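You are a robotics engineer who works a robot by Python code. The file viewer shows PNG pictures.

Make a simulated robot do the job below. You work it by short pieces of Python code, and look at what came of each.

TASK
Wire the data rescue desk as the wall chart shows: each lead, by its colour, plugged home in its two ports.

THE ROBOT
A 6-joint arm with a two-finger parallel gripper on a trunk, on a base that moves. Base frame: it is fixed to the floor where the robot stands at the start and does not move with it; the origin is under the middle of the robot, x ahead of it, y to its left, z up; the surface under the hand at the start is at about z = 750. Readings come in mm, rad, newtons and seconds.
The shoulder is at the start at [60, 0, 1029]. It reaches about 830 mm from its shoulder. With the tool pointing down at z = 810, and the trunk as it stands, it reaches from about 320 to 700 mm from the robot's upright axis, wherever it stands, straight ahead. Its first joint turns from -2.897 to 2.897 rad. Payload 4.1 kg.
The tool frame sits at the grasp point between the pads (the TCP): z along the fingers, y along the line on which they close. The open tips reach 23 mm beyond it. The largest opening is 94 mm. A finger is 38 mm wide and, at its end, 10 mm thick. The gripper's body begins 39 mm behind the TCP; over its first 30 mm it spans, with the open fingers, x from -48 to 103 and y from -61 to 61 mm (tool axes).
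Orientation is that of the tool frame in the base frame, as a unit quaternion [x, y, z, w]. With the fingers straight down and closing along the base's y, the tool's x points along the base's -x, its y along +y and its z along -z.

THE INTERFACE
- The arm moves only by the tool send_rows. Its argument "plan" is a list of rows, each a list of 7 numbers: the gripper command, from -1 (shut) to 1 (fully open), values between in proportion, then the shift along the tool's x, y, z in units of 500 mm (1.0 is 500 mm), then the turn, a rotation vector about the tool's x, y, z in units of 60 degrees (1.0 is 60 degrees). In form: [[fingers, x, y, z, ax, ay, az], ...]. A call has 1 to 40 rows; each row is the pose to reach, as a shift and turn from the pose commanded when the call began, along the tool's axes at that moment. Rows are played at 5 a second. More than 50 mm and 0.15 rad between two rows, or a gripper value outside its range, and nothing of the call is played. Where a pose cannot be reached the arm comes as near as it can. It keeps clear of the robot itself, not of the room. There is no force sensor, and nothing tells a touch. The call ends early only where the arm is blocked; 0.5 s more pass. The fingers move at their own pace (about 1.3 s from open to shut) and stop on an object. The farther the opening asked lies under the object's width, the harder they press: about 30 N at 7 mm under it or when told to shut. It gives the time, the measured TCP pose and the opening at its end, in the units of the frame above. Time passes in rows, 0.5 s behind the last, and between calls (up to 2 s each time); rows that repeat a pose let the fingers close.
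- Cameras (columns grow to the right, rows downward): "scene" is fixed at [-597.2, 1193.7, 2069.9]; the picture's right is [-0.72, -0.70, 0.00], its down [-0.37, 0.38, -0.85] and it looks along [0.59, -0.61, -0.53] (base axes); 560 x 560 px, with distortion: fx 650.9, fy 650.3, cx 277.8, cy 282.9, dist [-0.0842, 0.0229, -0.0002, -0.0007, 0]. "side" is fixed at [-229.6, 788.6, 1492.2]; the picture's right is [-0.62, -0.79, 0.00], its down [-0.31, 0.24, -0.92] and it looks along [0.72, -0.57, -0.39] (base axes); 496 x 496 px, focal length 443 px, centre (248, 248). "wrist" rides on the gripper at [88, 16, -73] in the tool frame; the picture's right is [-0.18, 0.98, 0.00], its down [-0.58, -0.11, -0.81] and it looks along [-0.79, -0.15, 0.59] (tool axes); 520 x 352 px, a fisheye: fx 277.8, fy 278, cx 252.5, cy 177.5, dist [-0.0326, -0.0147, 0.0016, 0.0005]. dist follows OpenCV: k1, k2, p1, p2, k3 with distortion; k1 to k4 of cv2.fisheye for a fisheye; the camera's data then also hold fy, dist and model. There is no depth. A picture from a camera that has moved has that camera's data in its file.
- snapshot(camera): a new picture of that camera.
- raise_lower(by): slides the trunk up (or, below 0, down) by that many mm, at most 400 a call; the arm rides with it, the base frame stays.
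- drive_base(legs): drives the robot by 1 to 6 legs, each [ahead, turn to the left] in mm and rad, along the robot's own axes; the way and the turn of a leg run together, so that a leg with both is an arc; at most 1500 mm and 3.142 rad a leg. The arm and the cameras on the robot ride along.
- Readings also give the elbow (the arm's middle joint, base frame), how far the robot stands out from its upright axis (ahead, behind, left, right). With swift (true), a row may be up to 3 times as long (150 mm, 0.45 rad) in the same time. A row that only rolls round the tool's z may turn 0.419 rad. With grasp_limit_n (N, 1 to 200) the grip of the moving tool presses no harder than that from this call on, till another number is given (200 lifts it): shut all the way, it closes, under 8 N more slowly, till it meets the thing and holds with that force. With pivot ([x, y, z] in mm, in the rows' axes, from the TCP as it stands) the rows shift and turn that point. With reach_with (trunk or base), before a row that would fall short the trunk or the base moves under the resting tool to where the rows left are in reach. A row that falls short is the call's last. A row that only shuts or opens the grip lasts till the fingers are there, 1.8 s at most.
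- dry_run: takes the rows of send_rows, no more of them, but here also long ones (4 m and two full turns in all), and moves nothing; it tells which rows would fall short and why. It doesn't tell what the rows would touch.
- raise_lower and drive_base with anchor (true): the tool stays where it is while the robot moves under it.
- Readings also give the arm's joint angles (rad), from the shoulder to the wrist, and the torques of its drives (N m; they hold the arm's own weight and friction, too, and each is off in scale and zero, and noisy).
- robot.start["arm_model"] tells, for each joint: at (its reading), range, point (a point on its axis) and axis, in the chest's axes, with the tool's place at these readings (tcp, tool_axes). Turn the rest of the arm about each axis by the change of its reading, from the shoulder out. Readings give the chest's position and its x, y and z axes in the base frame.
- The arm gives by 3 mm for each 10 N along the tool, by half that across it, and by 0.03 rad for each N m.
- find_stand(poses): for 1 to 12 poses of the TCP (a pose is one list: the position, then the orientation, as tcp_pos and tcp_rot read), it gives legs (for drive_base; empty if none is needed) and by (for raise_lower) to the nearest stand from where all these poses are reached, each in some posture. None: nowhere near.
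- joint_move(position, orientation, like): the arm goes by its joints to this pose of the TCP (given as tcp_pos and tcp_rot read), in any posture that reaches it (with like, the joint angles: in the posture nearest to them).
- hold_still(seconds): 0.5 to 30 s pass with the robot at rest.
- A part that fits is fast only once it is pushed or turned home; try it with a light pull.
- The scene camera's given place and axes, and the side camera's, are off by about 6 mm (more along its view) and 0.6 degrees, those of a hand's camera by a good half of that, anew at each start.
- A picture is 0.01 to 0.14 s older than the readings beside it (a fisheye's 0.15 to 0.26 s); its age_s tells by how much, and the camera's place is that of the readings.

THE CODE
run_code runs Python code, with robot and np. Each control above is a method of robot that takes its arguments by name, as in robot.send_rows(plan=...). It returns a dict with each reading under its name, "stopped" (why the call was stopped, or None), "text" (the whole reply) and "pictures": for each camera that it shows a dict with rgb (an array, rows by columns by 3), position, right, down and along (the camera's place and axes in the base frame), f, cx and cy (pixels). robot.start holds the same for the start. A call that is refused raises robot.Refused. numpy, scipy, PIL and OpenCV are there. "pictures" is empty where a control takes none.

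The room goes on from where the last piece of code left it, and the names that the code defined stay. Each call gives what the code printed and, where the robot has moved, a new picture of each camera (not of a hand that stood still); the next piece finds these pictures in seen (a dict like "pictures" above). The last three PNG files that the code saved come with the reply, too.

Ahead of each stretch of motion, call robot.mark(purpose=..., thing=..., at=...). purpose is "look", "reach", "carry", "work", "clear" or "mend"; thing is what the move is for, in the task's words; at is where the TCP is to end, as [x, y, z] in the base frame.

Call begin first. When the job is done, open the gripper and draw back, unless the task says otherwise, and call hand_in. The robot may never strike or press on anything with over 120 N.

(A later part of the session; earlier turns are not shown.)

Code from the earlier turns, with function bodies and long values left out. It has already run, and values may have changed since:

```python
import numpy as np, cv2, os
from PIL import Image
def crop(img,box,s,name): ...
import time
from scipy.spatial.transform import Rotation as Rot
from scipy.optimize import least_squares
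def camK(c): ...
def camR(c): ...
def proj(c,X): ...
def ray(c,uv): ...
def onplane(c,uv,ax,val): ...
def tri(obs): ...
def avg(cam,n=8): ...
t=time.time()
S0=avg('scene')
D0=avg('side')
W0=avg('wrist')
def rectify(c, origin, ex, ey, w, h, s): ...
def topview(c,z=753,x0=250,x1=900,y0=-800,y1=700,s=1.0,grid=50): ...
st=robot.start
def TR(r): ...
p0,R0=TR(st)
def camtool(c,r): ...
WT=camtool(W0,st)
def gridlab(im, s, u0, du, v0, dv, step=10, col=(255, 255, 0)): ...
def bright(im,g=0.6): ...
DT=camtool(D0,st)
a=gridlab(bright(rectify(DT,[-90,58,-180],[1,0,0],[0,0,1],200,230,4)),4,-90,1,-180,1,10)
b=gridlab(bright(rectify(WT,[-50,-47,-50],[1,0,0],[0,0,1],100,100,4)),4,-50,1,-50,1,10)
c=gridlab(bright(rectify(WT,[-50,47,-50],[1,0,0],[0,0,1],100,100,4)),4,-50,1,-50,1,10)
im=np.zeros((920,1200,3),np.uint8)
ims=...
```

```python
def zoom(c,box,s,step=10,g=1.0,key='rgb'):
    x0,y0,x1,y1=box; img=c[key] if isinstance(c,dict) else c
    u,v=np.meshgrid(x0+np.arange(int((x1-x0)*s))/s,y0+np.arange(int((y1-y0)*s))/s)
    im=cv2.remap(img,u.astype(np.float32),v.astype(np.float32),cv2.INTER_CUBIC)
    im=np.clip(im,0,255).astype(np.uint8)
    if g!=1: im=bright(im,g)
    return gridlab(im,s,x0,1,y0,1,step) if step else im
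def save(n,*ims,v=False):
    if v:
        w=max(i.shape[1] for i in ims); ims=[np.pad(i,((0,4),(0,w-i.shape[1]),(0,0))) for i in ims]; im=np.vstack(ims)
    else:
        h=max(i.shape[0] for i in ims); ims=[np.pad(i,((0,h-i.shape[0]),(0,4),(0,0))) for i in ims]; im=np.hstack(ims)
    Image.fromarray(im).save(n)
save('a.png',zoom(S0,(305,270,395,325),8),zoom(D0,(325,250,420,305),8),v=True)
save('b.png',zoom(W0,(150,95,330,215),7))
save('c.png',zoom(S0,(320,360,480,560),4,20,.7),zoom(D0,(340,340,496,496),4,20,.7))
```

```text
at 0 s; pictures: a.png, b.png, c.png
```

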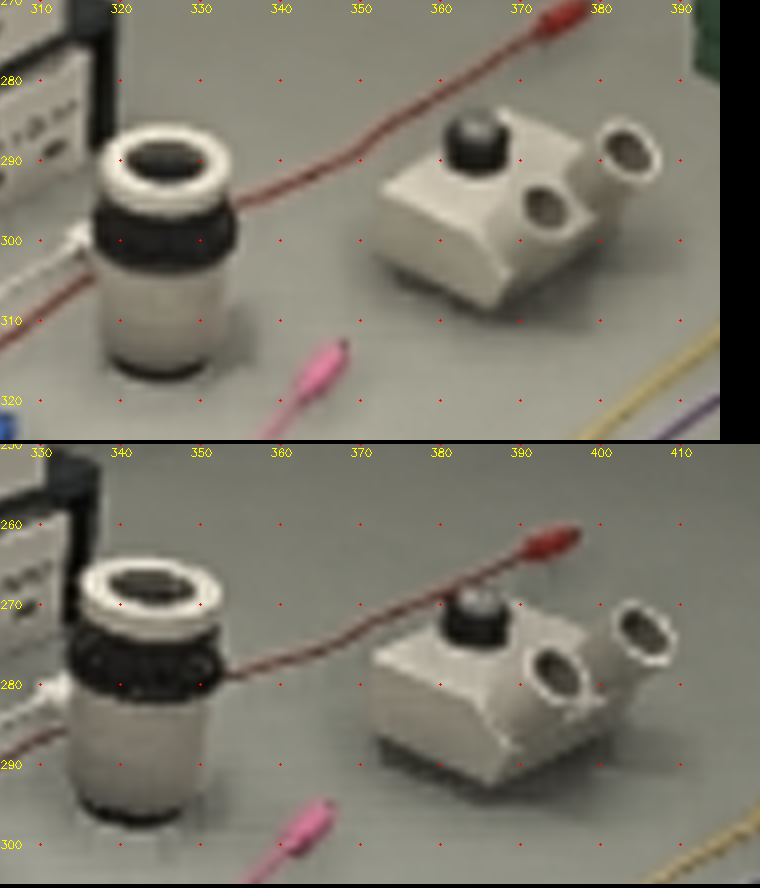

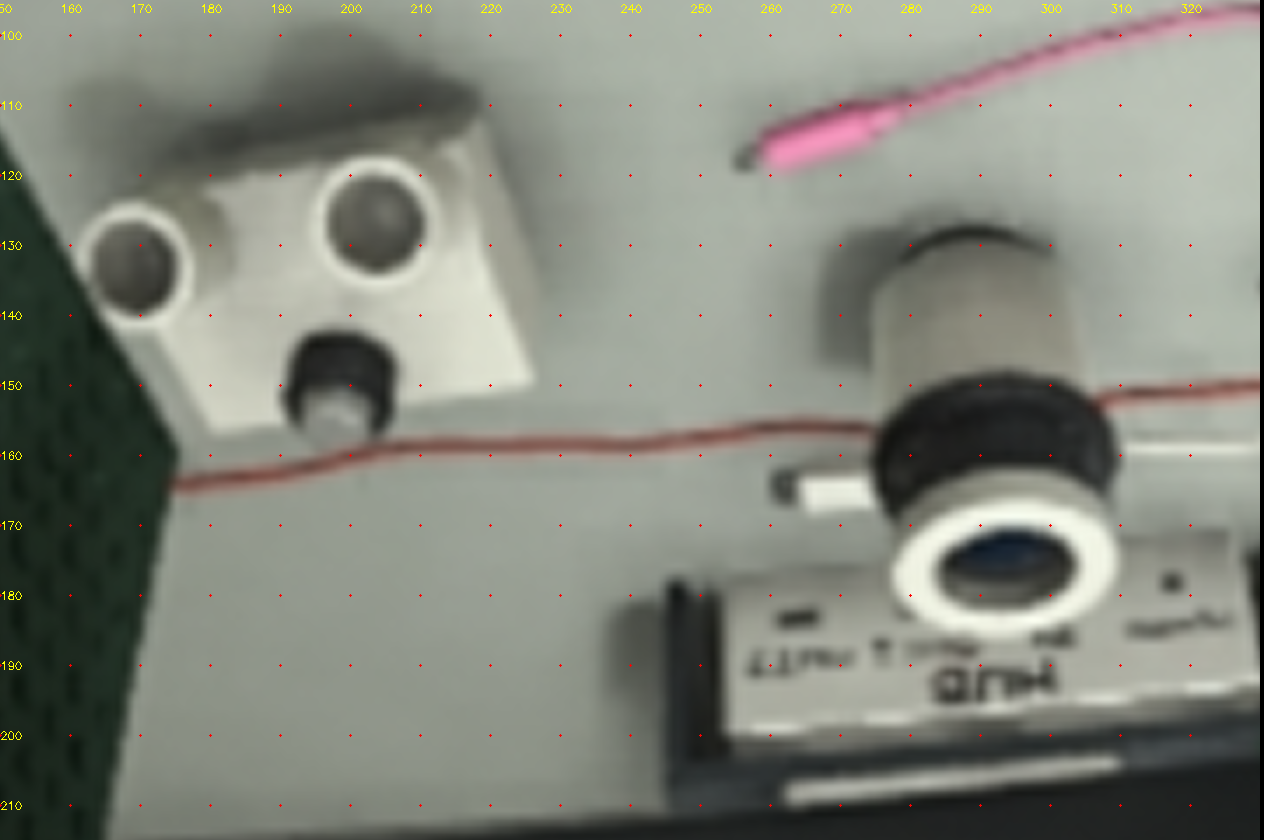

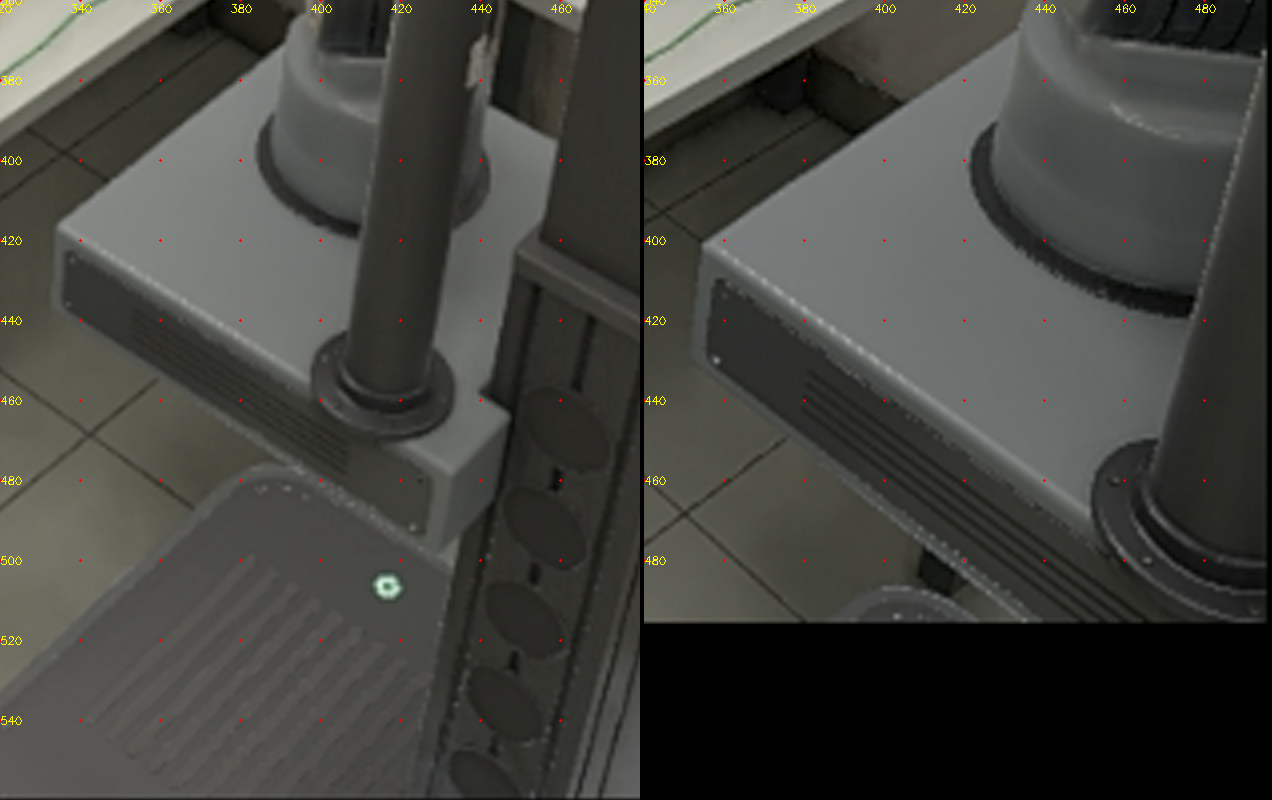

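```python
save('a.png',zoom(W0,(110,100,190,180),8,10,.6),zoom(W0,(340,65,420,145),8,10,.6))
def blob(c,uv,r=3,dark=True,it=3):
    g=(c['rgbf'] if 'rgbf' in c else c['rgb'].astype(np.float32)).mean(2); u,v=uv
    for _ in range(it):
        U,V=np.meshgrid(np.arange(-r,r+.01,.25),np.arange(-r,r+.01,.25))
        p=cv2.remap(g,(U+u).astype(np.float32),(V+v).astype(np.float32),cv2.INTER_CUBIC)
        m=np.hypot(U,V)<=r; bg=np.median(p[m&(np.hypot(U,V)>r*.75)])
        w=np.clip((bg-p) if dark else (p-bg),0,None)*m; w=np.clip(w-.3*w.max(),0,None)
        u+=(w*U).sum()/w.sum(); v+=(w*V).sum()/w.sum()
    return np.array([u,v])
# rough port spots from the rectified fronts (y,z) per camera
names=['BD_DATA','BD_PWR','C_USBa','C_VID','C_PWR','C_USBb','PU1','PU2','PU3','PU4','H_PWR','H_IN','H_O1','H_O2','M_VID','M_PWR','CHIP','DOCK']
sS=[(135,274),(221,275),(353,277),(438,278),(523,280),(609,282),(749,284),(834,286),(918,288),(1003,290),(1147,293),(1231,294),(1316,295),(1402,296),(397,113),(481,113),(993,122),(1306,128)]
sD=[(106,624),(191,625),(324,627),(408,629),(492,631),(576,632),(717,635),(801,637),(886,639),(971,640),(1114,643),(1200,644),(1284,646),(1369,647),(367,465),(452,466),(965,474),(1277,479)]
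sW={'BD_DATA':(124,989),'BD_PWR':(204,991),'C_USBa':(330,993),'C_VID':(411,995),'PU4':(952,1004),'H_PWR':(1091,1006),'H_O2':(1340,1010),'M_VID':(370,831)}
OBS={}
for n,a,b in zip(names,sS,sD):
    OBS[n]={'S':blob(S0,proj(S0,[745,330-a[0]/2,910-a[1]/2])[0],2.5),'D':blob(D0,proj(D0,[750,330-b[0]/2,910-(b[1]-360)/2])[0],2.5)}
    if n in sW: w=sW[n]; OBS[n]['W']=blob(W0,proj(W0,[735,330-w[0]/2,910-(w[1]-720)/2])[0],3)
OBS['tubetop']={'S':(325.5,290.2),'D':(343.8,267.9),'W':(293.6,176.2)}
OBS['ocL']={'S':(373.1,296.0),'D':(394.6,278.7),'W':(203.5,126.8)}
OBS['ocR']={'S':(383.4,289.0),'D':(405.5,273.6),'W':(169.2,132.7)}
OBS['plat_top']={'S':(334.3,416.5),'D':(355,400.5)}
OBS['plat_bot']={'S':(333,437),'D':(352.5,431)}
# plug bodies from the top views (pixel in 1 px/mm top view)
tv={'gL':((659,508),(645,500),(635,514)),'gR':(None,(1131,513),(1123,527)),'vL':((896,487),(880,481),(870,495)),'yL':((721,454),(709,447),(693,462)),'yR':((1212,463),(1195,459),(1183,474)),
'kL':((455,430),(441,420),(435,435)),'kR':((943,439),(929,433),(919,448)),'bL':((416,303),(403,292),(398,309)),'bR':((884,280),(873,271),(862,288)),'pL':((595,277),(584,266),(573,282)),'pR':((1030,352),(1017,346),(1005,362)),
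'oR':((594,228),(582,218),(571,236)),'oL':((108,222),(95,208),None),'wL':((554,180),(543,168),(530,186)),'rL':((861,228),(849,219),None),'rR':((1349,245),(1335,239),None)}
for n,t in tv.items():
    OBS[n]={k:proj(c,[900-p[1],700-p[0],753])[0] for k,c,p in zip('SDW',(S0,D0,W0),t) if p is not None}
print({n:{k:np.round(v,1) for k,v in o.items()} for n,o in list(OBS.items())[:3]})
```

```text
{'BD_DATA': {'S': array([178.1, 362.9]), 'D': array([178.9, 326.5]), 'W': array([480.8, 161.4])}, 'BD_PWR': {'S': array([190. , 359.5]), 'D': array([191.3, 322.1]), 'W': array([471.2, 162. ])}, 'C_USBa': {'S': array([204.8, 348. ]), 'D': array([210.6, 314.7]), 'W': array([454.8, 164.2])}}
at 0 s; pictures: a.png
```

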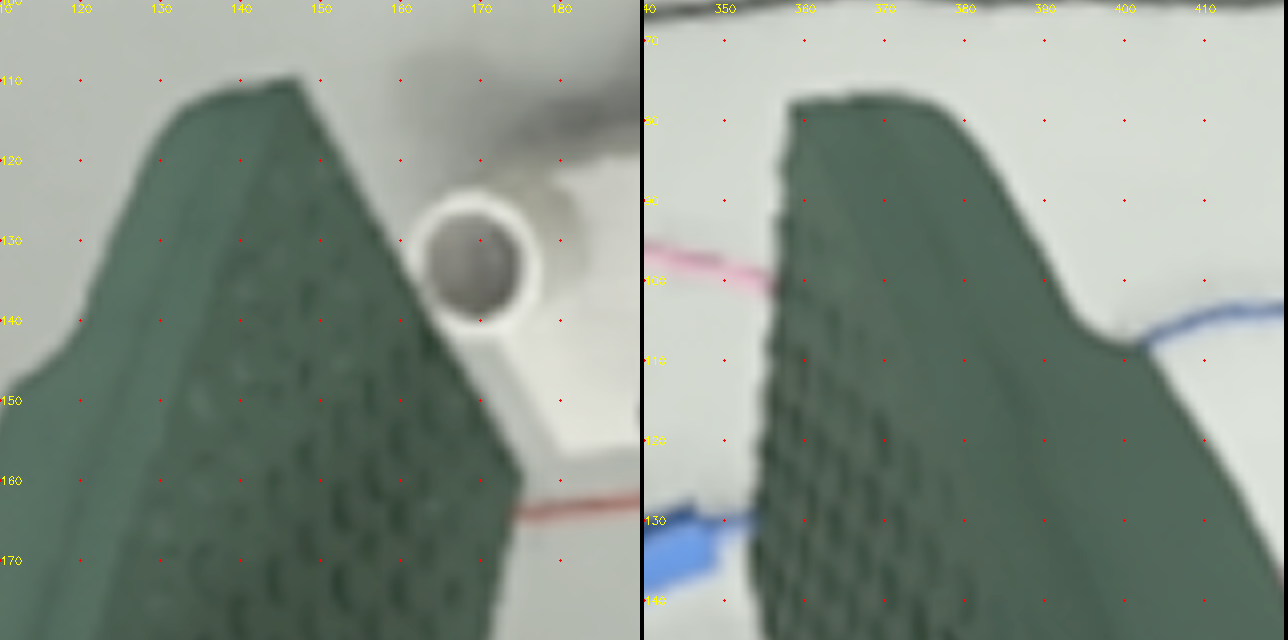

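```python
def perturb(c,d):
    e=dict(c); R=Rot.from_rotvec(d[3:6]).as_matrix(); e['position']=c['position']+d[:3]
    for k in('right','down','along'): e[k]=R@c[k]
    return e
FC=np.array([[19,-47,23],[-19,-47,23],[19,47,23],[-19,47,23.]]); FCuv=np.array([[147.2,109.3],[175.5,159.5],[358.2,77.6],[353.2,134]])
WN=dict(WT); WN['position']=np.array([88,16,-73.])
print(proj(WN,FC)-FCuv)
def f(d): return np.r_[((proj(perturb(WN,d),FC)-FCuv)/.7).ravel(),d[:3]/3,d[3:]/.006]
r=least_squares(f,np.zeros(6)); print(r.x[:3],np.degrees(r.x[3:]),np.round(r.fun,1))
dW=r.x
def wcam(c,p,R,d=None):
    e=perturb(WN,dW if d is None else d); o=dict(c); o['position']=p+R@e['position']
    for k in('right','down','along'): o[k]=R@e[k]
    return o
pn=list(OBS); X0={n:tri([({'S':S0,'D':D0,'W':W0}[k],np.array(v)) for k,v in OBS[n].items()])[0] for n in pn}
pc=np.array([297.2,-285.5,1062.2])
def f(x):
    cs={'S':perturb(S0,x[:6]),'D':perturb(D0,x[6:12]),'W':wcam(W0,pc,R0,x[12:18])}; res=[]
    X=x[19:].reshape(-1,3)
    for i,n in enumerate(pn):
        sg=.3 if n in names else .8
        if n=='BD_PWR': sg=2
        for k,v in OBS[n].items(): res+=list((proj(cs[k],X[i])[0]-v)/sg)
        if n in tv: res.append((X[i,2]-x[18]-6)/1.5)
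        if n in names[:14]: res.append((X[i,2]-X[4,2])/.3)
    res+=list(((proj(perturb(WN,x[12:18]),FC)-FCuv)/.7).ravel())
    for o,s1,s2 in((0,6,.008),(6,6,.008),(12,3,.005)): res+=list(x[o:o+3]/s1)+list(x[o+3:o+6]/s2)
    res.append((x[18]-750)/5)
    return np.array(res)
r=least_squares(f,np.r_[np.zeros(12),dW,750,np.array([X0[n] for n in pn]).ravel()],loss='soft_l1',x_scale='jac')
x=r.x; print(np.round(x[:19],4), np.sqrt(np.mean(r.fun**2)))
dS,dD,dW=x[:6],x[6:12],x[12:18]
PT={n:v for n,v in zip(pn,x[19:].reshape(-1,3))}
for n in pn: print(n,np.round(PT[n],1))
```

```text
[[ 0.50708403  2.82596281]
 [ 1.50935876  2.51940909]
 [-4.15707412  3.67873997]
 [-4.13702321  7.18296761]]
[-2.25580588 -2.02054454  1.53079029] [-0.43193945 -0.56832226  0.10787781] [-0.5 -1.1  2.2  0.1 -0.4 -2.7 -1.1  4.2 -0.8 -0.7  0.5 -1.3 -1.7  0.3]
[-6.276000e-01  2.318600e+00 -1.726200e+00  7.300000e-03 -3.400000e-03
 -1.700000e-03 -5.047000e-01 -1.998300e+00 -3.994000e-01  4.000000e-04
  6.200000e-03 -1.500000e-03 -2.786000e+00 -1.669000e+00  1.174700e+00
 -2.100000e-03 -1.300000e-03 -4.000000e-04  7.504478e+02] 0.4952939252339597
BD_DATA [745.1 273.3 771.2]
BD_PWR [740.2 232.2 771.2]
C_USBa [741.7 165.8 771.3]
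C_VID [741.  124.7 771.2]
C_PWR [738.2  85.  771.2]
C_USBb [738.1  43.2 771.2]
PU1 [736.3 -25.3 771.2]
PU2 [735.4 -66.4 771.2]
PU3 [ 734.4 -107.6  771.2]
PU4 [ 733.1 -148.6  771.2]
H_PWR [ 731.2 -217.4  771.2]
H_IN [ 730.3 -258.5  771.2]
H_O1 [ 729.1 -299.5  771.2]
H_O2 [ 728.  -340.   771.2]
M_VID [741.  145.3 853.6]
M_PWR [742.2 102.9 852. ]
CHIP [ 735.2 -146.8  852.4]
DOCK [ 727.6 -293.3  854.4]
tubetop [ 604.6 -271.2  850.4]
ocL [ 495.4 -403.   813.2]
ocR [ 495.  -464.1  813.4]
plat_top [169.7 204.6 874. ]
plat_bot [151.3 227.5 825.8]
gL [387.1  60.1 756.4]
gR [ 374.4 -422.6  756.2]
vL [ 405.9 -172.7  756.5]
yL [4.378e+02 7.000e-01 7.578e+02]
yR [ 426.4 -482.   756.6]
kL [466.4 261.1 756. ]
kR [ 452.9 -220.9  756.2]
bL [592.5 299.1 755.9]
bR [ 611.8 -164.2  756.1]
pL [617.1 121.8 756.5]
pR [ 537.8 -306.1  756.4]
oR [663.8 124.  756.6]
oL [675.3 604.2 756.4]
wL [712.2 163.4 756.9]
rL [ 662.9 -140.   756.4]
rR [ 642.1 -619.2  756.4]
at 0 s; pictures: none, as the robot has not moved
```

```python
Sc=perturb(S0,dS); Dc=perturb(D0,dD); Wc=wcam(W0,pc,R0)
q=onplane(Sc,[413,399],1,0)[0]; print('arm base',q, onplane(Sc,[413,399],0,60))
for z in (800,820,840,860): print(z,onplane(Sc,[334.3,416.5],2,z),onplane(Dc,[355,400.5],2,z))
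AM=st['arm_model']; AP=np.array(AM['point']); AX=np.array(AM['axis']); AT=np.array(AM['at']); RNG=np.array(AM['range'])
JI=[0,1,3,4,5,6]
def fk(q,full=False):
    R=np.eye(3); t=np.zeros(3); pts=[];axs=[]
    for i in JI:
        a=AX[i]/np.linalg.norm(AX[i]); pts.append(R@AP[i]+t); axs.append(R@a)
        Ri=Rot.from_rotvec(a*(q[i]-AT[i])).as_matrix(); t=R@(AP[i]-Ri@AP[i])+t; R=R@Ri
    p=R@np.array(AM['tcp'])+t; Rt=R@np.array(AM['tool_axes']).T
    return (p,Rt,np.array(pts),np.array(axs)) if full else (p,Rt)
def ik(p,R,q0,chest):
    q=np.array(q0,float).copy(); p=np.array(p,float)-chest
    for it in range(60):
        pp,RR,pts,axs=fk(q,True); e=np.r_[(p-pp)/300,Rot.from_matrix(R@RR.T).as_rotvec()]
        if np.linalg.norm(e)<1e-4: break
        J=np.vstack([np.cross(axs,pp-pts).T/300,axs.T]); dq=np.linalg.solve(J.T@J+1e-4*np.eye(6),J.T@e)
        dq*=min(1,.4/np.abs(dq).max()); q[JI]+=dq; q=np.clip(q,RNG[:,0],RNG[:,1])
    return q,np.linalg.norm(e[:3])*300+np.linalg.norm(e[3:])*100
def ori(yaw,tilt,roll=0):
    # yaw: heading of plug tip (deg), tilt: fingers lean forward (deg)
    return Rot.from_euler('z',yaw,degrees=True).as_matrix()@Rot.from_euler('x',roll,degrees=True).as_matrix()@Rot.from_euler('y',-tilt,degrees=True).as_matrix()@np.diag([-1,1,-1.])
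print(np.round(ori(0,20),2))
qs=np.array([0,.6,0,1.5,0,.9,0])
tests={'BD':([715,273,792],0),'HO2':([698,-340,792],0),'DOCK':([698,-293,875],0),'gL':([387,45,778],90),'gR':([374,-410,778],-90),'vL':([406,-185,778],90),'yL':([438,-12,778],90),'yR':([426,-470,778],-90),'vR':([395,-640,778],-90),'kL':([466,250,778],90),'kR':([453,-210,778],-90),'bL':([592,285,778],90),'wL':([712,150,778],90),'wR':([685,-305,778],-90),'oR':([664,135,778],-90),'rR':([642,-605,778],-90),'r450':([650,-430,778],-90)}
for bx,dz in((0,0),(60,0),(80,0),(100,0),(80,-60),(80,60)):
    print(bx,dz)
    for n,(p,yw) in tests.items():
        q0=qs.copy(); q0[0]=-np.arctan2(p[1],p[0]-bx-60); q0[6]=-q0[0]-np.radians(yw)
        q,e=ik(p,ori(yw,20),q0,np.array([bx,0,1029+dz])); 
        if bx==80 and dz==0 or e>1: print('  ',n,np.round(q[JI],2),round(e,1))
```

```text
arm base [ 61.79171201   0.         865.96734218] [[ 60.           3.24872385 869.23287397]]
800 [[216.44358319 143.52139051 800.        ]] [[217.88501568 134.7194296  800.        ]]
820 [[203.60194962 160.12001791 820.        ]] [[204.93360643 153.56538733 820.        ]]
840 [[190.76031605 176.71864531 840.        ]] [[191.98219719 172.41134506 840.        ]]
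860 [[177.91868248 193.31727271 860.        ]] [[179.03078795 191.25730279 860.        ]]
[[-0.94  0.    0.34]
 [ 0.    1.    0.  ]
 [-0.34  0.   -0.94]]
0 0
   BD [-0.43  1.52  0.31 -0.17  1.    0.5 ] 14.7
   HO2 [ 0.53  1.66  0.03  0.18  1.15 -0.58] 25.3
   vR [ 1.05  1.68  0.03 -0.18  1.13  0.57] 26.1
   wL [-0.14  1.68  0.03  0.34  1.39 -1.49] 14.8
   wR [ 0.37  1.68  0.03 -0.32  1.31  1.26] 28.3
   rR [ 0.75  1.66  0.03 -0.21  1.21  0.84] 157.5
   r450 [ 0.56  1.67  0.03 -0.28  1.25  1.07] 54.2
60 0
   rR [ 0.81  1.66  0.03 -0.21  1.19  0.8 ] 113.6
80 0
   BD [-0.49  1.1   1.13 -0.28  0.61  0.69] 0.0
   HO2 [ 0.6   1.18  0.98  0.3   0.71 -0.8 ] 0.0
   DOCK [ 0.53  0.93  1.2   0.26  0.73 -0.7 ] 0.0
   gL [ 0.06  0.54  2.54  1.35  0.36 -2.97] 0.0
   gR [ 0.98  0.76  1.93 -0.88  0.25  1.43] 0.0
   vL [ 0.75  0.66  2.15  0.45  0.61 -2.73] 0.0
   yL [ 0.24  0.59  2.35  0.9   0.44 -2.67] 0.0
   yR [ 0.96  0.91  1.59 -0.52  0.4   1.07] 0.0
   vR [ 1.16  1.37  0.64 -0.19  0.82  0.52] 0.0
   kL [-0.53  0.69  2.1   1.06  0.35 -2.05] 0.0
   kR [ 0.45  0.64  2.21 -1.18  0.34  2.26] 0.0
   bL [-0.46  0.92  1.56  0.6   0.58 -1.6 ] 0.0
   wL [-0.15  1.12  1.14  0.46  0.87 -1.71] 0.0
   wR [ 0.42  1.19  1.01 -0.43  0.84  1.42] 0.0
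   oR [-0.36  1.06  1.27 -0.4   0.98  2.18] 0.0
   rR [ 0.83  1.67  0.03 -0.21  1.18  0.78] 99.5
   r450 [ 0.63  1.35  0.69 -0.35  0.93  1.13] 0.0
100 0
   gL [ 0.07  0.52  2.57  1.47  0.35 -3.  ] 30.8
   rR [ 0.85  1.67  0.03 -0.21  1.18  0.76] 85.8
80 -60
   gL [ 0.06  0.28  2.57  0.89  0.45 -2.48] 12.4
   rR [ 0.83  1.59  0.03 -0.21  1.26  0.77] 94.6
80 60
   gL [ 0.06  0.79  2.46  1.8   0.36 -3.  ] 44.6
   rR [ 0.83  1.75  0.03 -0.21  1.11  0.79] 109.5
at 0 s; pictures: none, as the robot has not moved
```

```python
def pil(U,V,x0,y0,s): return np.array([x0+(U+.5)/s-.5,y0+(V+.5)/s-.5])
dd=lambda U,V:pil(U,V,130,190,6); ss=lambda U,V:pil(U,V,130,210,6)
for n,a,b in(('shelf BL',(80,622),(62,745)),('shelf FL',(215,745),(215,862)),('shelf FR',(1248,378),(1142,362)),('mon TL',(262,242),(220,408)),('mon TR',(665,152),(575,258)),('mon BR',(665,385),(580,462)),('monbase FR top',(645,478),(583,570)),('monbase FL bot',(448,655),(415,755)),('chip FL bot',(885,503),(800,545)),('chip BL bot',(755,428),(662,468)),('dock FL bot',(1082,438),(982,448)),('phone TL',(1042,62),(925,95))):
    X,e=tri([(Dc,dd(*a)),(Sc,ss(*b))]); print(n,np.round(X),e,'| z830:',np.round(onplane(Dc,dd(*a),2,831)[0]),np.round(onplane(Sc,ss(*b),2,831)[0]))
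WTc=perturb(WN,dW)
for xx in(24,27,30):
    print(xx,[np.round(onplane(WTc,pil(U,V,0,0,3),0,xx)[0],1) for U,V in((290,665),(1250,578),(260,835),(1305,780),(238,1050),(1340,1050))])
save('a.png',topview(Dc,831,600,950,-450,450,1.6)); save('b.png',topview(Sc,756,330,800,-700,700,1.1))
```

```text
shelf BL [884. 312. 833.] [array([ 0.2, -0.2]), array([-0.2,  0.3])] | z830: [887. 311. 831.] [888. 309. 831.]
shelf FL [766. 302. 815.] [array([-0.1,  0.1]), array([ 0. , -0.1])] | z830: [742. 314. 831.] [748. 314. 831.]
shelf FR [ 731. -387.  830.] [array([0., 0.]), array([-0.,  0.])] | z830: [ 729. -385.  831.] [ 730. -386.  831.]
mon TL [ 813.  234. 1040.] [array([-0.1,  0.1]), array([ 0., -0.])] | z830: [1297.  -23.  831.] [1100.   39.  831.]
mon TR [ 792.   12. 1044.] [array([ 0., -0.]), array([-0.1,  0. ])] | z830: [1278. -355.  831.] [1081. -234.  831.]
mon BR [804.   5. 907.] [array([-0.4,  0.1]), array([ 0.3, -0.1])] | z830: [938. -97. 831.] [896. -71. 831.]
monbase FR top [729.  73. 901.] [array([ 0.1, -0. ]), array([-0.1,  0. ])] | z830: [844. -12. 831.] [810.   5. 831.]
monbase FL bot [740. 187. 835.] [array([-0.1,  0.1]), array([ 0.1, -0.1])] | z830: [746. 183. 831.] [744. 184. 831.]
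chip FL bot [739. -98. 831.] [array([-0.,  0.]), array([-0.,  0.])] | z830: [738. -98. 831.] [738. -98. 831.]
chip BL bot [851. -96. 835.] [array([-0.2,  0.1]), array([ 0.1, -0. ])] | z830: [ 857. -102.  831.] [ 856. -100.  831.]
dock FL bot [ 740. -252.  825.] [array([-0.1,  0. ]), array([0.1, 0. ])] | z830: [ 731. -244.  831.] [ 734. -245.  831.]
phone TL [ 794. -259. 1040.] [array([0.3, 0. ]), array([-0.3,  0. ])] | z830: [1267. -740.  831.] [1075. -555.  831.]
24 [array([ 24. , -48.6, -37. ]), array([ 24. ,  47.4, -37.4]), array([ 24. , -47.3, -56.5]), array([ 24. ,  47.1, -56.7]), array([ 24. , -46.7, -79.5]), array([ 24. ,  46.8, -79.8])]
27 [array([ 27. , -45.6, -38.7]), array([ 27. ,  45.8, -39.1]), array([ 27. , -44.3, -57.3]), array([ 27. ,  45.5, -57.4]), array([ 27. , -43.8, -79.1]), array([ 27. ,  45.2, -79.4])]
30 [array([ 30. , -42.5, -40.4]), array([ 30. ,  44.2, -40.8]), array([ 30. , -41.3, -58. ]), array([ 30. ,  43.9, -58.2]), array([ 30. , -40.8, -78.7]), array([ 30. ,  43.6, -79. ])]
at 0 s; pictures: a.png, b.png
```

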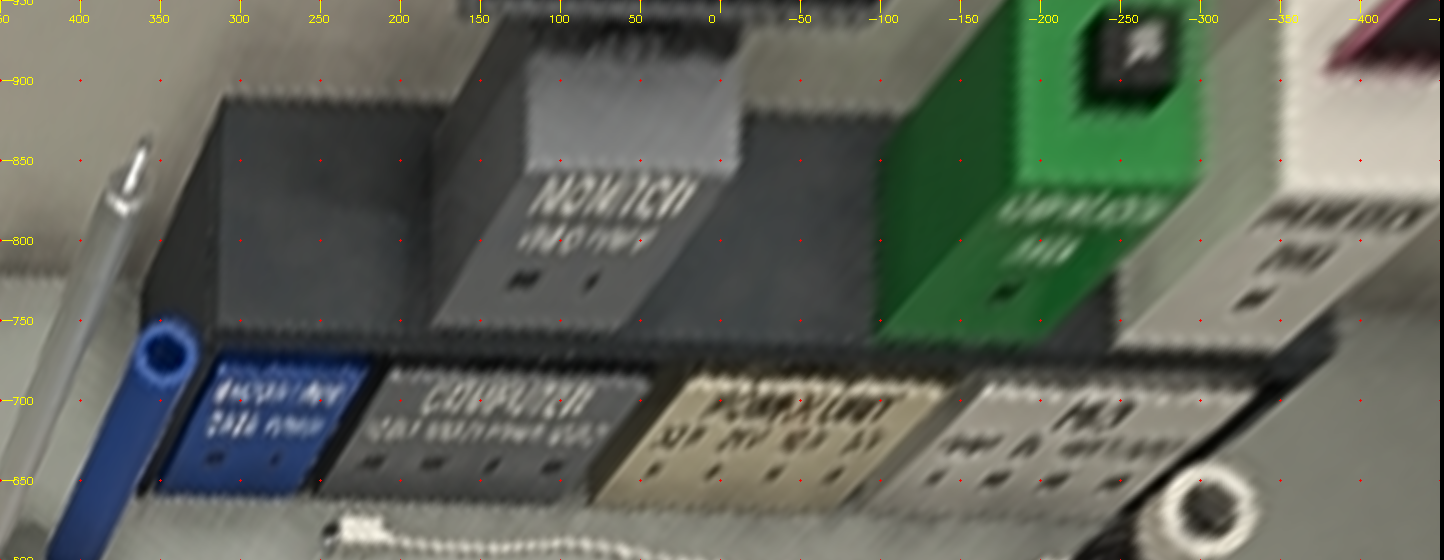

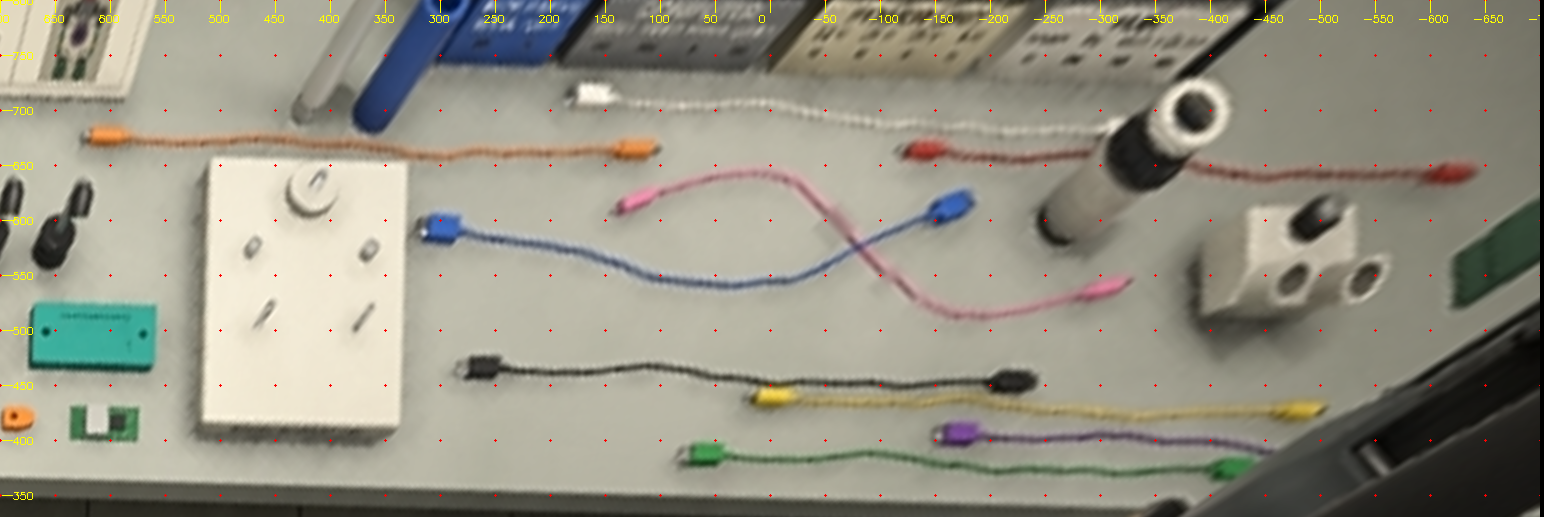

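```python
LOG=[]
def g2cmd(w): return float(np.clip(w/47.-1,-1,1))
def poseR(s): return ori(s[3],s[4],s[5])
def dense(s0,wps):
    # state: x,y,z,yaw,tilt,roll,opening ; wps: (state, speed, blend)
    S=[np.array(s0,float)]+[np.array(w[0],float) for w in wps]; out=[S[0]]; vs=[wps[0][1]]
    L=[max(np.linalg.norm(S[i+1][:3]-S[i][:3]),np.linalg.norm(S[i+1][3:6]-S[i][3:6])*2,1e-6) for i in range(len(wps))]
    cur=S[0]
    for i,w in enumerate(wps):
        last=i==len(wps)-1; r=0 if last else w[2]
        a=S[i+1]-(S[i+1]-S[i])*min(.5 if i else .9,r/L[i])
        n=max(2,int(L[i]))
        for t in np.linspace(0,1,n)[1:]: out.append(cur+(a-cur)*t); vs.append(w[1])
        cur=a
        if r>0:
            b=S[i+1]+(S[i+2]-S[i+1])*min(.5 if i+2<len(S)-1 else .9,r/L[i+1])
            for t in np.linspace(0,1,max(4,int(r*1.5)))[1:]:
                out.append((1-t)**2*a+2*t*(1-t)*S[i+1]+t*t*b); vs.append(w[1]*(1-t)+wps[i+1][1]*t)
            cur=b
    return np.array(out),np.array(vs,float)
def timed(D,V,acc=500.,wmax=39.):
    dp=np.linalg.norm(np.diff(D[:,:3],axis=0),axis=1); da=np.linalg.norm(np.diff(D[:,3:6],axis=0),axis=1)
    ds=np.maximum(np.maximum(dp,da*230/wmax),1e-6)
    v=np.r_[0,np.minimum(230,V[1:]*ds/np.maximum(dp,1e-9))]; v[-1]=0
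    for i in range(1,len(v)): v[i]=min(v[i],np.sqrt(v[i-1]**2+2*acc*ds[i-1]))
    for i in range(len(v)-2,-1,-1): v[i]=min(v[i],np.sqrt(v[i+1]**2+2*acc*ds[i]))
    T=np.r_[0,np.cumsum(2*ds/np.maximum(v[1:]+v[:-1],1e-3))]; n=max(1,int(np.ceil(T[-1]/.2)))
    tt=np.arange(1,n+1)*T[-1]/n
    return np.array([np.interp(tt,T,D[:,k]) for k in range(7)]).T
def plan(wps,s0=None,**k): return timed(*dense(CMD if s0 is None else s0,wps),**k)
def torows(S,s0):
    R0=poseR(s0); return [[g2cmd(s[6])]+list(R0.T@(s[:3]-s0[:3])/500)+list(Rot.from_matrix(R0.T@poseR(s)).as_rotvec()/np.radians(60)) for s in S]
def euler(R):
    a=Rot.from_matrix(R@np.diag([-1,1,-1.])).as_euler('ZXY',degrees=True); return np.array([a[0],-a[2],a[1]])
def report(r):
    p,R=TR(r); e=euler(R); q=np.array(r['joint angles']); 
    print('t',r['time'],'stopped',r['stopped'],'| tcp',p,np.round(e,2),'open',r['opening'],'| read-cmd',np.round(p-CMD[:3],1),np.round((e-CMD[3:6]+180)%360-180,2),'| q',q[JI],'tq',np.array(r['joint torques'])[JI])
def run(S,quiet=False,**k):
    global CMD,LAST
    S=np.array(S); n=int(np.ceil(len(S)/40))
    for ch in np.array_split(S,n):
        r=robot.send_rows(plan=[[float(x) for x in row] for row in torows(ch,CMD)],**k); LAST=r
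        CMD=ch[-1].copy(); LOG.append((CMD.copy(),{a:b for a,b in r.items() if a!='pictures'}))
        if r['stopped']: print('STOPPED',r['text']); break
    if not quiet: report(r)
    return r
# rough hand and room model for clearance
def boxpts(x,y,z,st=6):
    g=[np.linspace(a,b,max(2,int((b-a)/st)+1)) for a,b in(x,y,z)]; G=np.stack(np.meshgrid(*g,indexing='ij'),-1)
    m=np.zeros(G.shape[:3],bool); m[[0,-1]]=True; m[:,[0,-1]]=True; m[:,:,[0,-1]]=True; return G[m]
HB={'rail':boxpts((-27,27),(-47,47),(-100,-39)),'bulge':boxpts((-48,-27),(-25,25),(-100,-39)),'cam':boxpts((70,103),(-8,40),(-105,-52)),'wrist':boxpts((-42,42),(-42,42),(-220,-100),12)}
FP=np.vstack([boxpts((-19,19),(0,10),(0,23),4),boxpts((-19,19),(0,14),(-39,0),5)])
def handpts(w):
    d=dict(HB); d['finger']=np.vstack([FP+[0,w/2,0],(FP+[0,w/2,0])*[1,-1,1]]); return d
FACE=[736.8,0.0272]  # x = a + b*y
def sdbox(P,lo,hi):
    q=np.maximum(np.array(lo)-P,P-np.array(hi)); return np.linalg.norm(np.maximum(q,0),axis=1)+np.minimum(q.max(1),0)
def sdcyl(P,c,r,z0,z1):
    q=np.c_[np.hypot(P[:,0]-c[0],P[:,1]-c[1])-r,np.maximum(z0-P[:,2],P[:,2]-z1)]; return np.linalg.norm(np.maximum(q,0),axis=1)+np.minimum(q.max(1),0)
ZT=750.4
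ENVF={'shelf':([0,-386,700],[145,314,831]),'monbase':([2,63,831],[120,185,893]),'screen':([60,5,895],[85,238,1045]),'chip':([2,-200,831],[120,-97,895]),'dock':([2,-348,831],[120,-243,895]),'phone':([50,-335,890],[80,-255,1045])}
ENVB={'bino':([478,-490,700],[590,-380,830]),'fixture':([395,335,700],[645,520,780])}
ENVC={'bluetube':((697,358),17,700,850),'rod':((703,425),13,700,900),'tube':((605,-271),31,700,851)}
def clearance(S,skip=(),show=4):
    best={}
    for i,s in enumerate(S):
        R=poseR(s)
        for hn,H in handpts(max(s[6],8)).items():
            Pw=H@R.T+s[:3]; Pf=Pw.copy(); Pf[:,0]-=FACE[0]+FACE[1]*Pw[:,1]
            ds={'table':Pw[:,2].min()-ZT}
            for n,(lo,hi) in ENVF.items(): ds[n]=sdbox(Pf,lo,hi).min()
            for n,(lo,hi) in ENVB.items(): ds[n]=sdbox(Pw,lo,hi).min()
            for n,a in ENVC.items(): ds[n]=sdcyl(Pw,*a).min()
            for n,d in ds.items():
                if n not in skip and d<best.get((hn,n),(1e9,))[0]: best[(hn,n)]=(d,i)
    b=sorted(best.items(),key=lambda a:a[1][0])[:show]; print('clear:',[(k,round(float(v[0]),1),v[1]) for k,v in b],'rows',len(S)); return b[0][1][0]
def ikcheck(S):
    q=np.array(LAST['joint angles']); ch=np.array(LAST['chest position']); Q=[];E=[]
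    for s in S: q,e=ik(s[:3],poseR(s),q,ch); Q.append(q[JI]); E.append(e)
    Q=np.array(Q); print('ik err',round(max(E),1),'qmin',np.round(Q.min(0),2),'qmax',np.round(Q.max(0),2),'maxstep',np.round(np.abs(np.diff(Q,axis=0)).max(0),2) if len(Q)>1 else 0); return max(E)
robot.mark(purpose='reach',thing='lens tube that blocks the hub ports',at=[605,-271,838])
r=robot.drive_base(legs=[[65,0]]); LAST=r; print(r['text'])
```

```text
time: 1.2
tcp_pos: [363.2, -287.3, 1060.8]
tcp_rot: [0.0, 1.0, 0.0, 0.0]
opening: 93.9
joint angles: [0.878, 0.04, 0.0, 1.939, 0.0, 1.162, -0.878]
joint torques: [0.3, -8.73, -0.07, -7.52, -0.19, 0.07, 0.04]
elbow: [157.1, -33.5, 1342.2]
trunk travel left (down, up): [-459.0, 131.0]
robot x, y, heading: [68.7, 0.4, 0.001]
stands out: [350.0, 255.0, 275.0, 347.0]
chest position: [66.3, -0.1, 1028.5]
chest axes: [[1.0, 0.0, -0.0004], [0.0, 1.0, 0.0], [0.0004, 0.0, 1.0]]
at 1 s; pictures: scene, wrist, side
```

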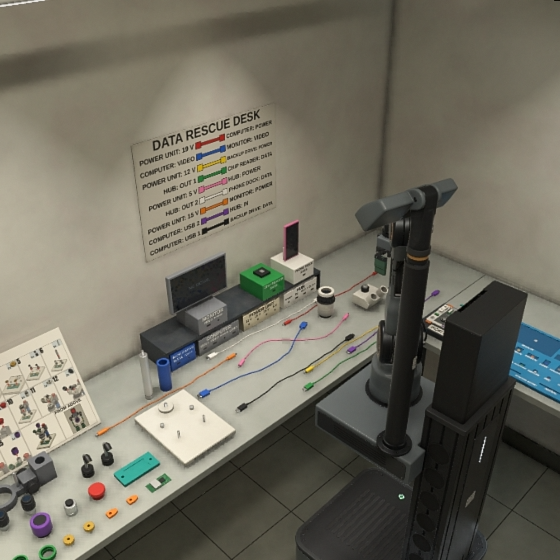

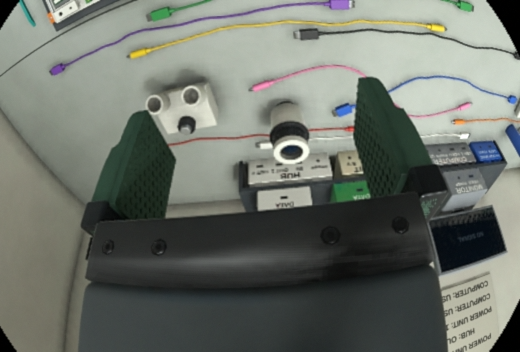

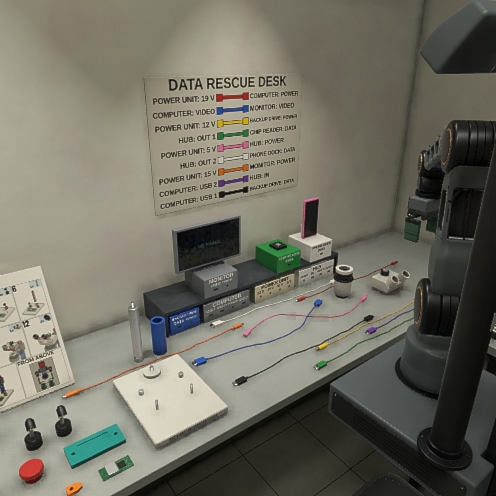

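```python
W1=avg('wrist',3); print({k:W1[k] for k in('position','right','down','along')}, seen['wrist']['position'])
r=robot.snapshot(camera='wrist'); print(r['text'])
CMD=np.array([363.6,-286.0,1061.5,0,0,0,94])
VIEWS=[dict(c=W0,cmd=np.array([297.2,-285.5,1062.2,0,0,0,94]),r={a:b for a,b in st.items() if a!='pictures'}),dict(c=W1,cmd=CMD.copy(),r={a:b for a,b in LAST.items() if a!='pictures'})]
S=plan([([520,-271,935,0,20,0,94],230,0)]); clearance(S); ikcheck(S)
print(robot.dry_run(plan=torows(S,CMD))['text'])
```

```text
{'position': array([ 276.2, -270.5, 1135.1]), 'right': array([ 1.840e-01,  9.829e-01, -2.000e-04]), 'down': array([ 0.5806, -0.1084,  0.8069]), 'along': array([ 0.7931, -0.1486, -0.5906])} [ 276.2 -270.5 1135.1]
taken
clear: [(('finger', 'tube'), 82.1, 6), (('finger', 'bino'), 92.8, 6), (('rail', 'tube'), 136.4, 6), (('bulge', 'tube'), 136.5, 6)] rows 7
ik err 0.0 qmin [ 0.68  0.05  1.91  0.01  0.59 -0.99] qmax [ 0.87  0.4   1.96  0.4   1.14 -0.86] maxstep [0.04 0.09 0.02 0.09 0.13 0.04]
every row is in reach
at 1 s; pictures: scene, wrist, side
```

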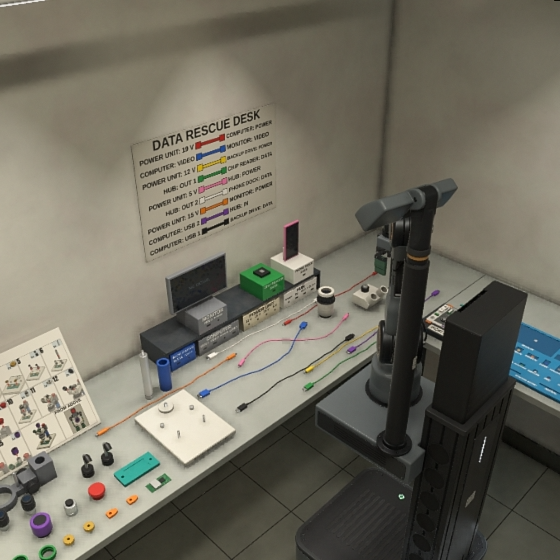

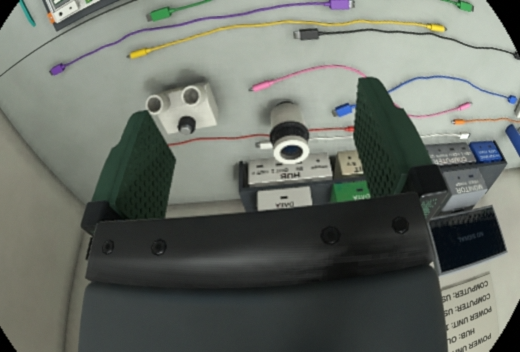

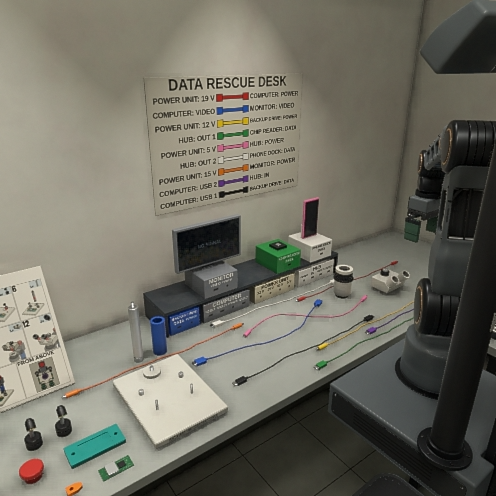

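```python
def look(n=3,fixed=False):
    global W
    W=avg('wrist',n); v=dict(c=W,cmd=CMD.copy(),r={a:b for a,b in LAST.items() if a!='pictures'}); VIEWS.append(v)
    Rt=camR(W).T@camR(WN); v['Rc']=Rt; v['pc']=W['position']-Rt@WN['position']
    pf,Rf=fk(np.array(LAST['joint angles'])); v['pf']=pf; v['Rf']=Rf
    print('view',len(VIEWS)-1,'cam-cmd',np.round(v['pc']-CMD[:3],1),np.round((euler(Rt)-CMD[3:6]+180)%360-180,2),'fk-cmd',np.round(pf+CH0-CMD[:3],1),np.round((euler(Rf)-CMD[3:6]+180)%360-180,2),'chest',LAST['chest position'],np.array(LAST['chest axes'])[0])
    return v
CH0=np.array([66.3,0.3,1029.])
for v in VIEWS:
    Rt=camR(v['c']).T@camR(WN); v['Rc']=Rt; v['pc']=v['c']['position']-Rt@WN['position']; v['pf'],v['Rf']=fk(np.array(v['r']['joint angles']))
S=plan([([550,-271,910,0,20,0,94],230,0)]); clearance(S); run(S); v=look()
save('a.png',zoom(W,(60,0,460,260),3.5,20,.8))
```

```text
clear: [(('finger', 'tube'), 50.1, 7), (('finger', 'bino'), 73.5, 7), (('rail', 'tube'), 102.7, 7), (('bulge', 'tube'), 105.6, 7)] rows 8
t 3.3 stopped None | tcp [ 548.6 -271.3  909.4] [-0.25 19.7  -0.07] open 93.9 | read-cmd [-1.4 -0.3 -0.6] [-0.25 -0.3  -0.07] | q [ 0.641  0.515  1.819  0.386  0.562 -0.941] tq [  0.34 -14.57  -6.2    0.08  -0.28  -0.05]
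view 2 cam-cmd [-1.1  0.  -0.2] [-0.2  -0.53  0.03] fk-cmd [-0.4 -0.1 -0.5] [-0.15 -0.34 -0.  ] chest [65.1, 0.0, 1026.9] [1. 0. 0.]
at 3 s; pictures: scene, wrist, side, a.png
```

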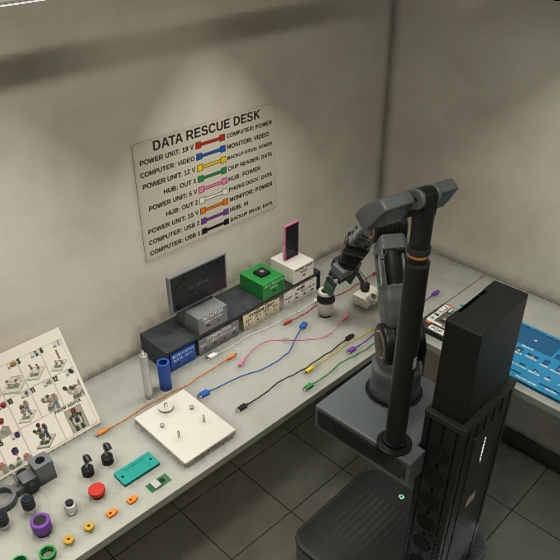

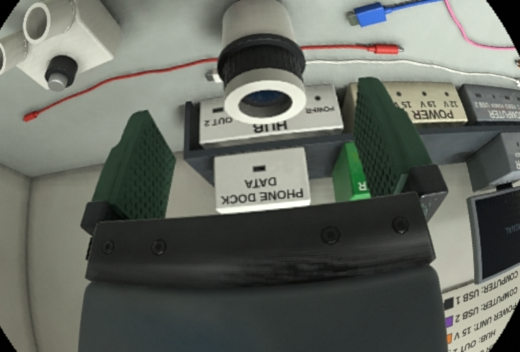

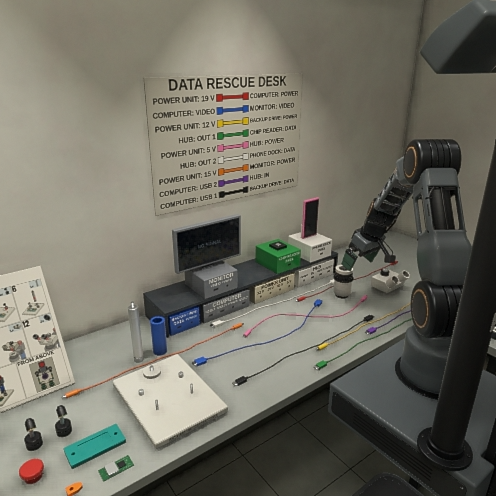

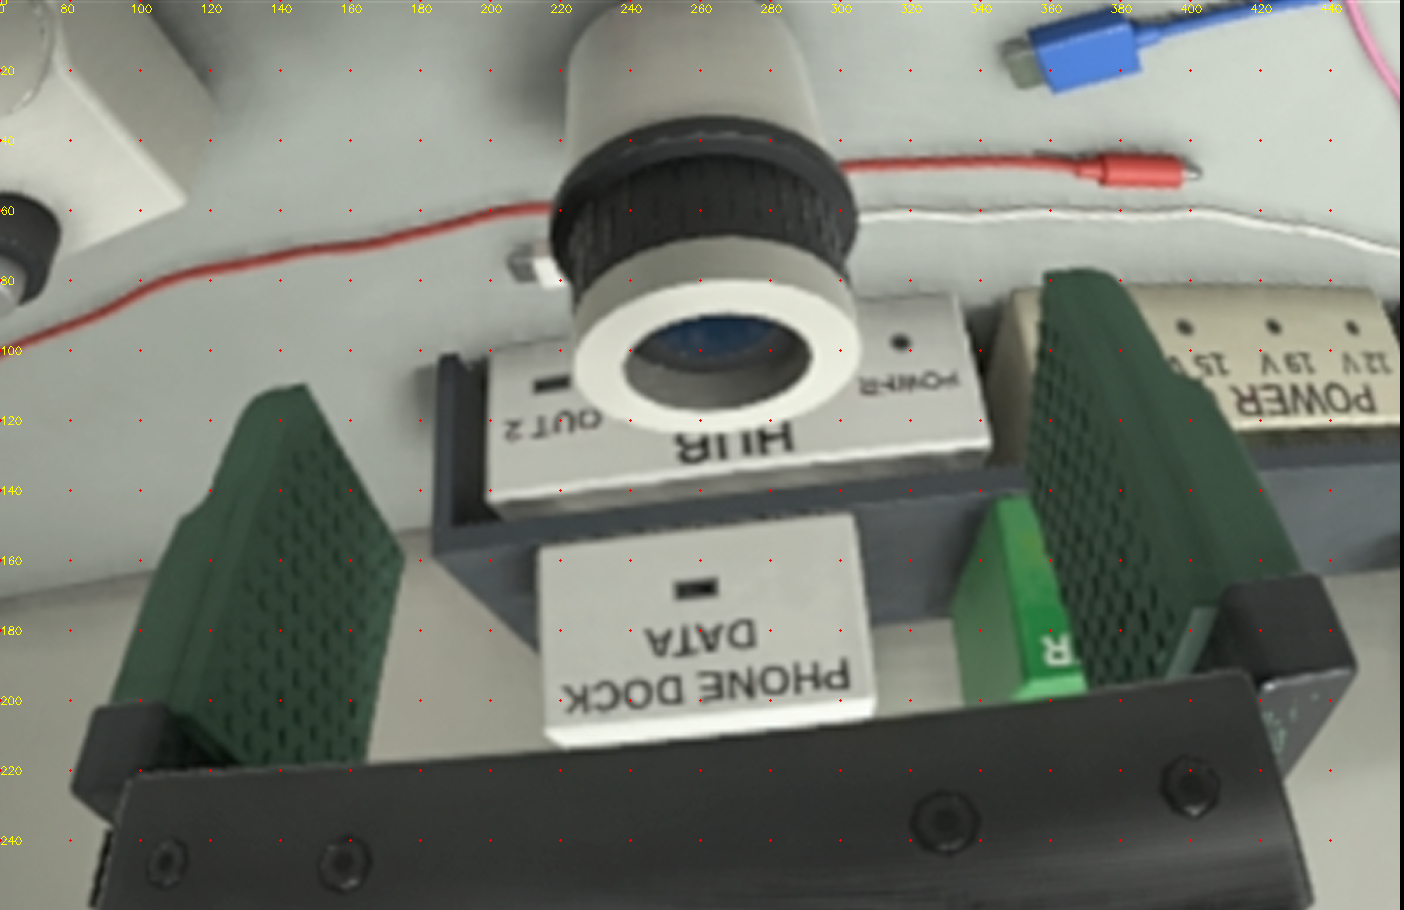

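```python
def vpose(v):
    # fused tool pose of a view: joint model for the fine part, readings averaged in
    p=v['pf']+CH0; R=v['Rf']; return p,R
def vcam(v): return wcam(v['c'],*vpose(v))
C=vcam(v)
for z in(846,850,854):
    pts=onplane(C,[[223.5,103],[306,99],[263,79.5],[265,123.5]],2,z); print(z,np.round(pts,1).tolist())
print(tri([(Wc,np.array([293.6,176.2])),(C,proj(C,onplane(C,[[263,79.5],[265,123.5]],2,850).mean(0))[0])]))
D=perturb(avg('side',3),dD); Sx=perturb(avg('scene',3),dS)
def drawhand(im,c,s,box,sc):
    R=poseR(s); im=im.copy()
    def edge(lo,hi,col):
        V=np.array([[x,y,z] for x in(lo[0],hi[0]) for y in(lo[1],hi[1]) for z in(lo[2],hi[2])],float); uv=(proj(c,V@R.T+s[:3])-box[:2])*sc
        for i in range(8):
            for b in(1,2,4):
                if not i&b: cv2.line(im,tuple(int(t) for t in uv[i]),tuple(int(t) for t in uv[i|b]),col,1)
    edge((-27,-47,-100),(27,47,-39),(255,255,0)); edge((-48,-25,-69),(-27,25,-39),(255,0,0)); edge((70,-8,-105),(103,40,-52),(0,255,255))
    edge((-19,s[6]/2,-30),(19,s[6]/2+10,23),(0,255,0)); return im
b=np.array([325,190,415,285]); z=zoom(D,b,8,0,.6); save('a.png',z,drawhand(z,D,CMD,b,8))
b=np.array([305,220,385,305]); z=zoom(Sx,b,8,0,.6); save('b.png',z,drawhand(z,Sx,CMD,b,8))
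save('c.png',gridlab(rectify(C,[736,130,850],[-.0272,-1,0],[0,0,-1],300,110,5),5,130,-1,850,-1,20))
```

```text
846 [[601.6, -297.8, 846.0], [611.1, -241.6, 846.0], [582.1, -267.7, 846.0], [640.4, -274.5, 846.0]]
850 [[595.5, -296.2, 850.0], [604.6, -242.2, 850.0], [576.7, -267.3, 850.0], [632.8, -273.8, 850.0]]
854 [[589.4, -294.6, 854.0], [598.1, -242.8, 854.0], [571.4, -266.9, 854.0], [625.1, -273.1, 854.0]]
(array([ 608.10596924, -271.04715159,  847.71866597]), [array([0.1, 0.1]), array([-0.3, -0.2])])
at 3 s; pictures: a.png, b.png, c.png
```

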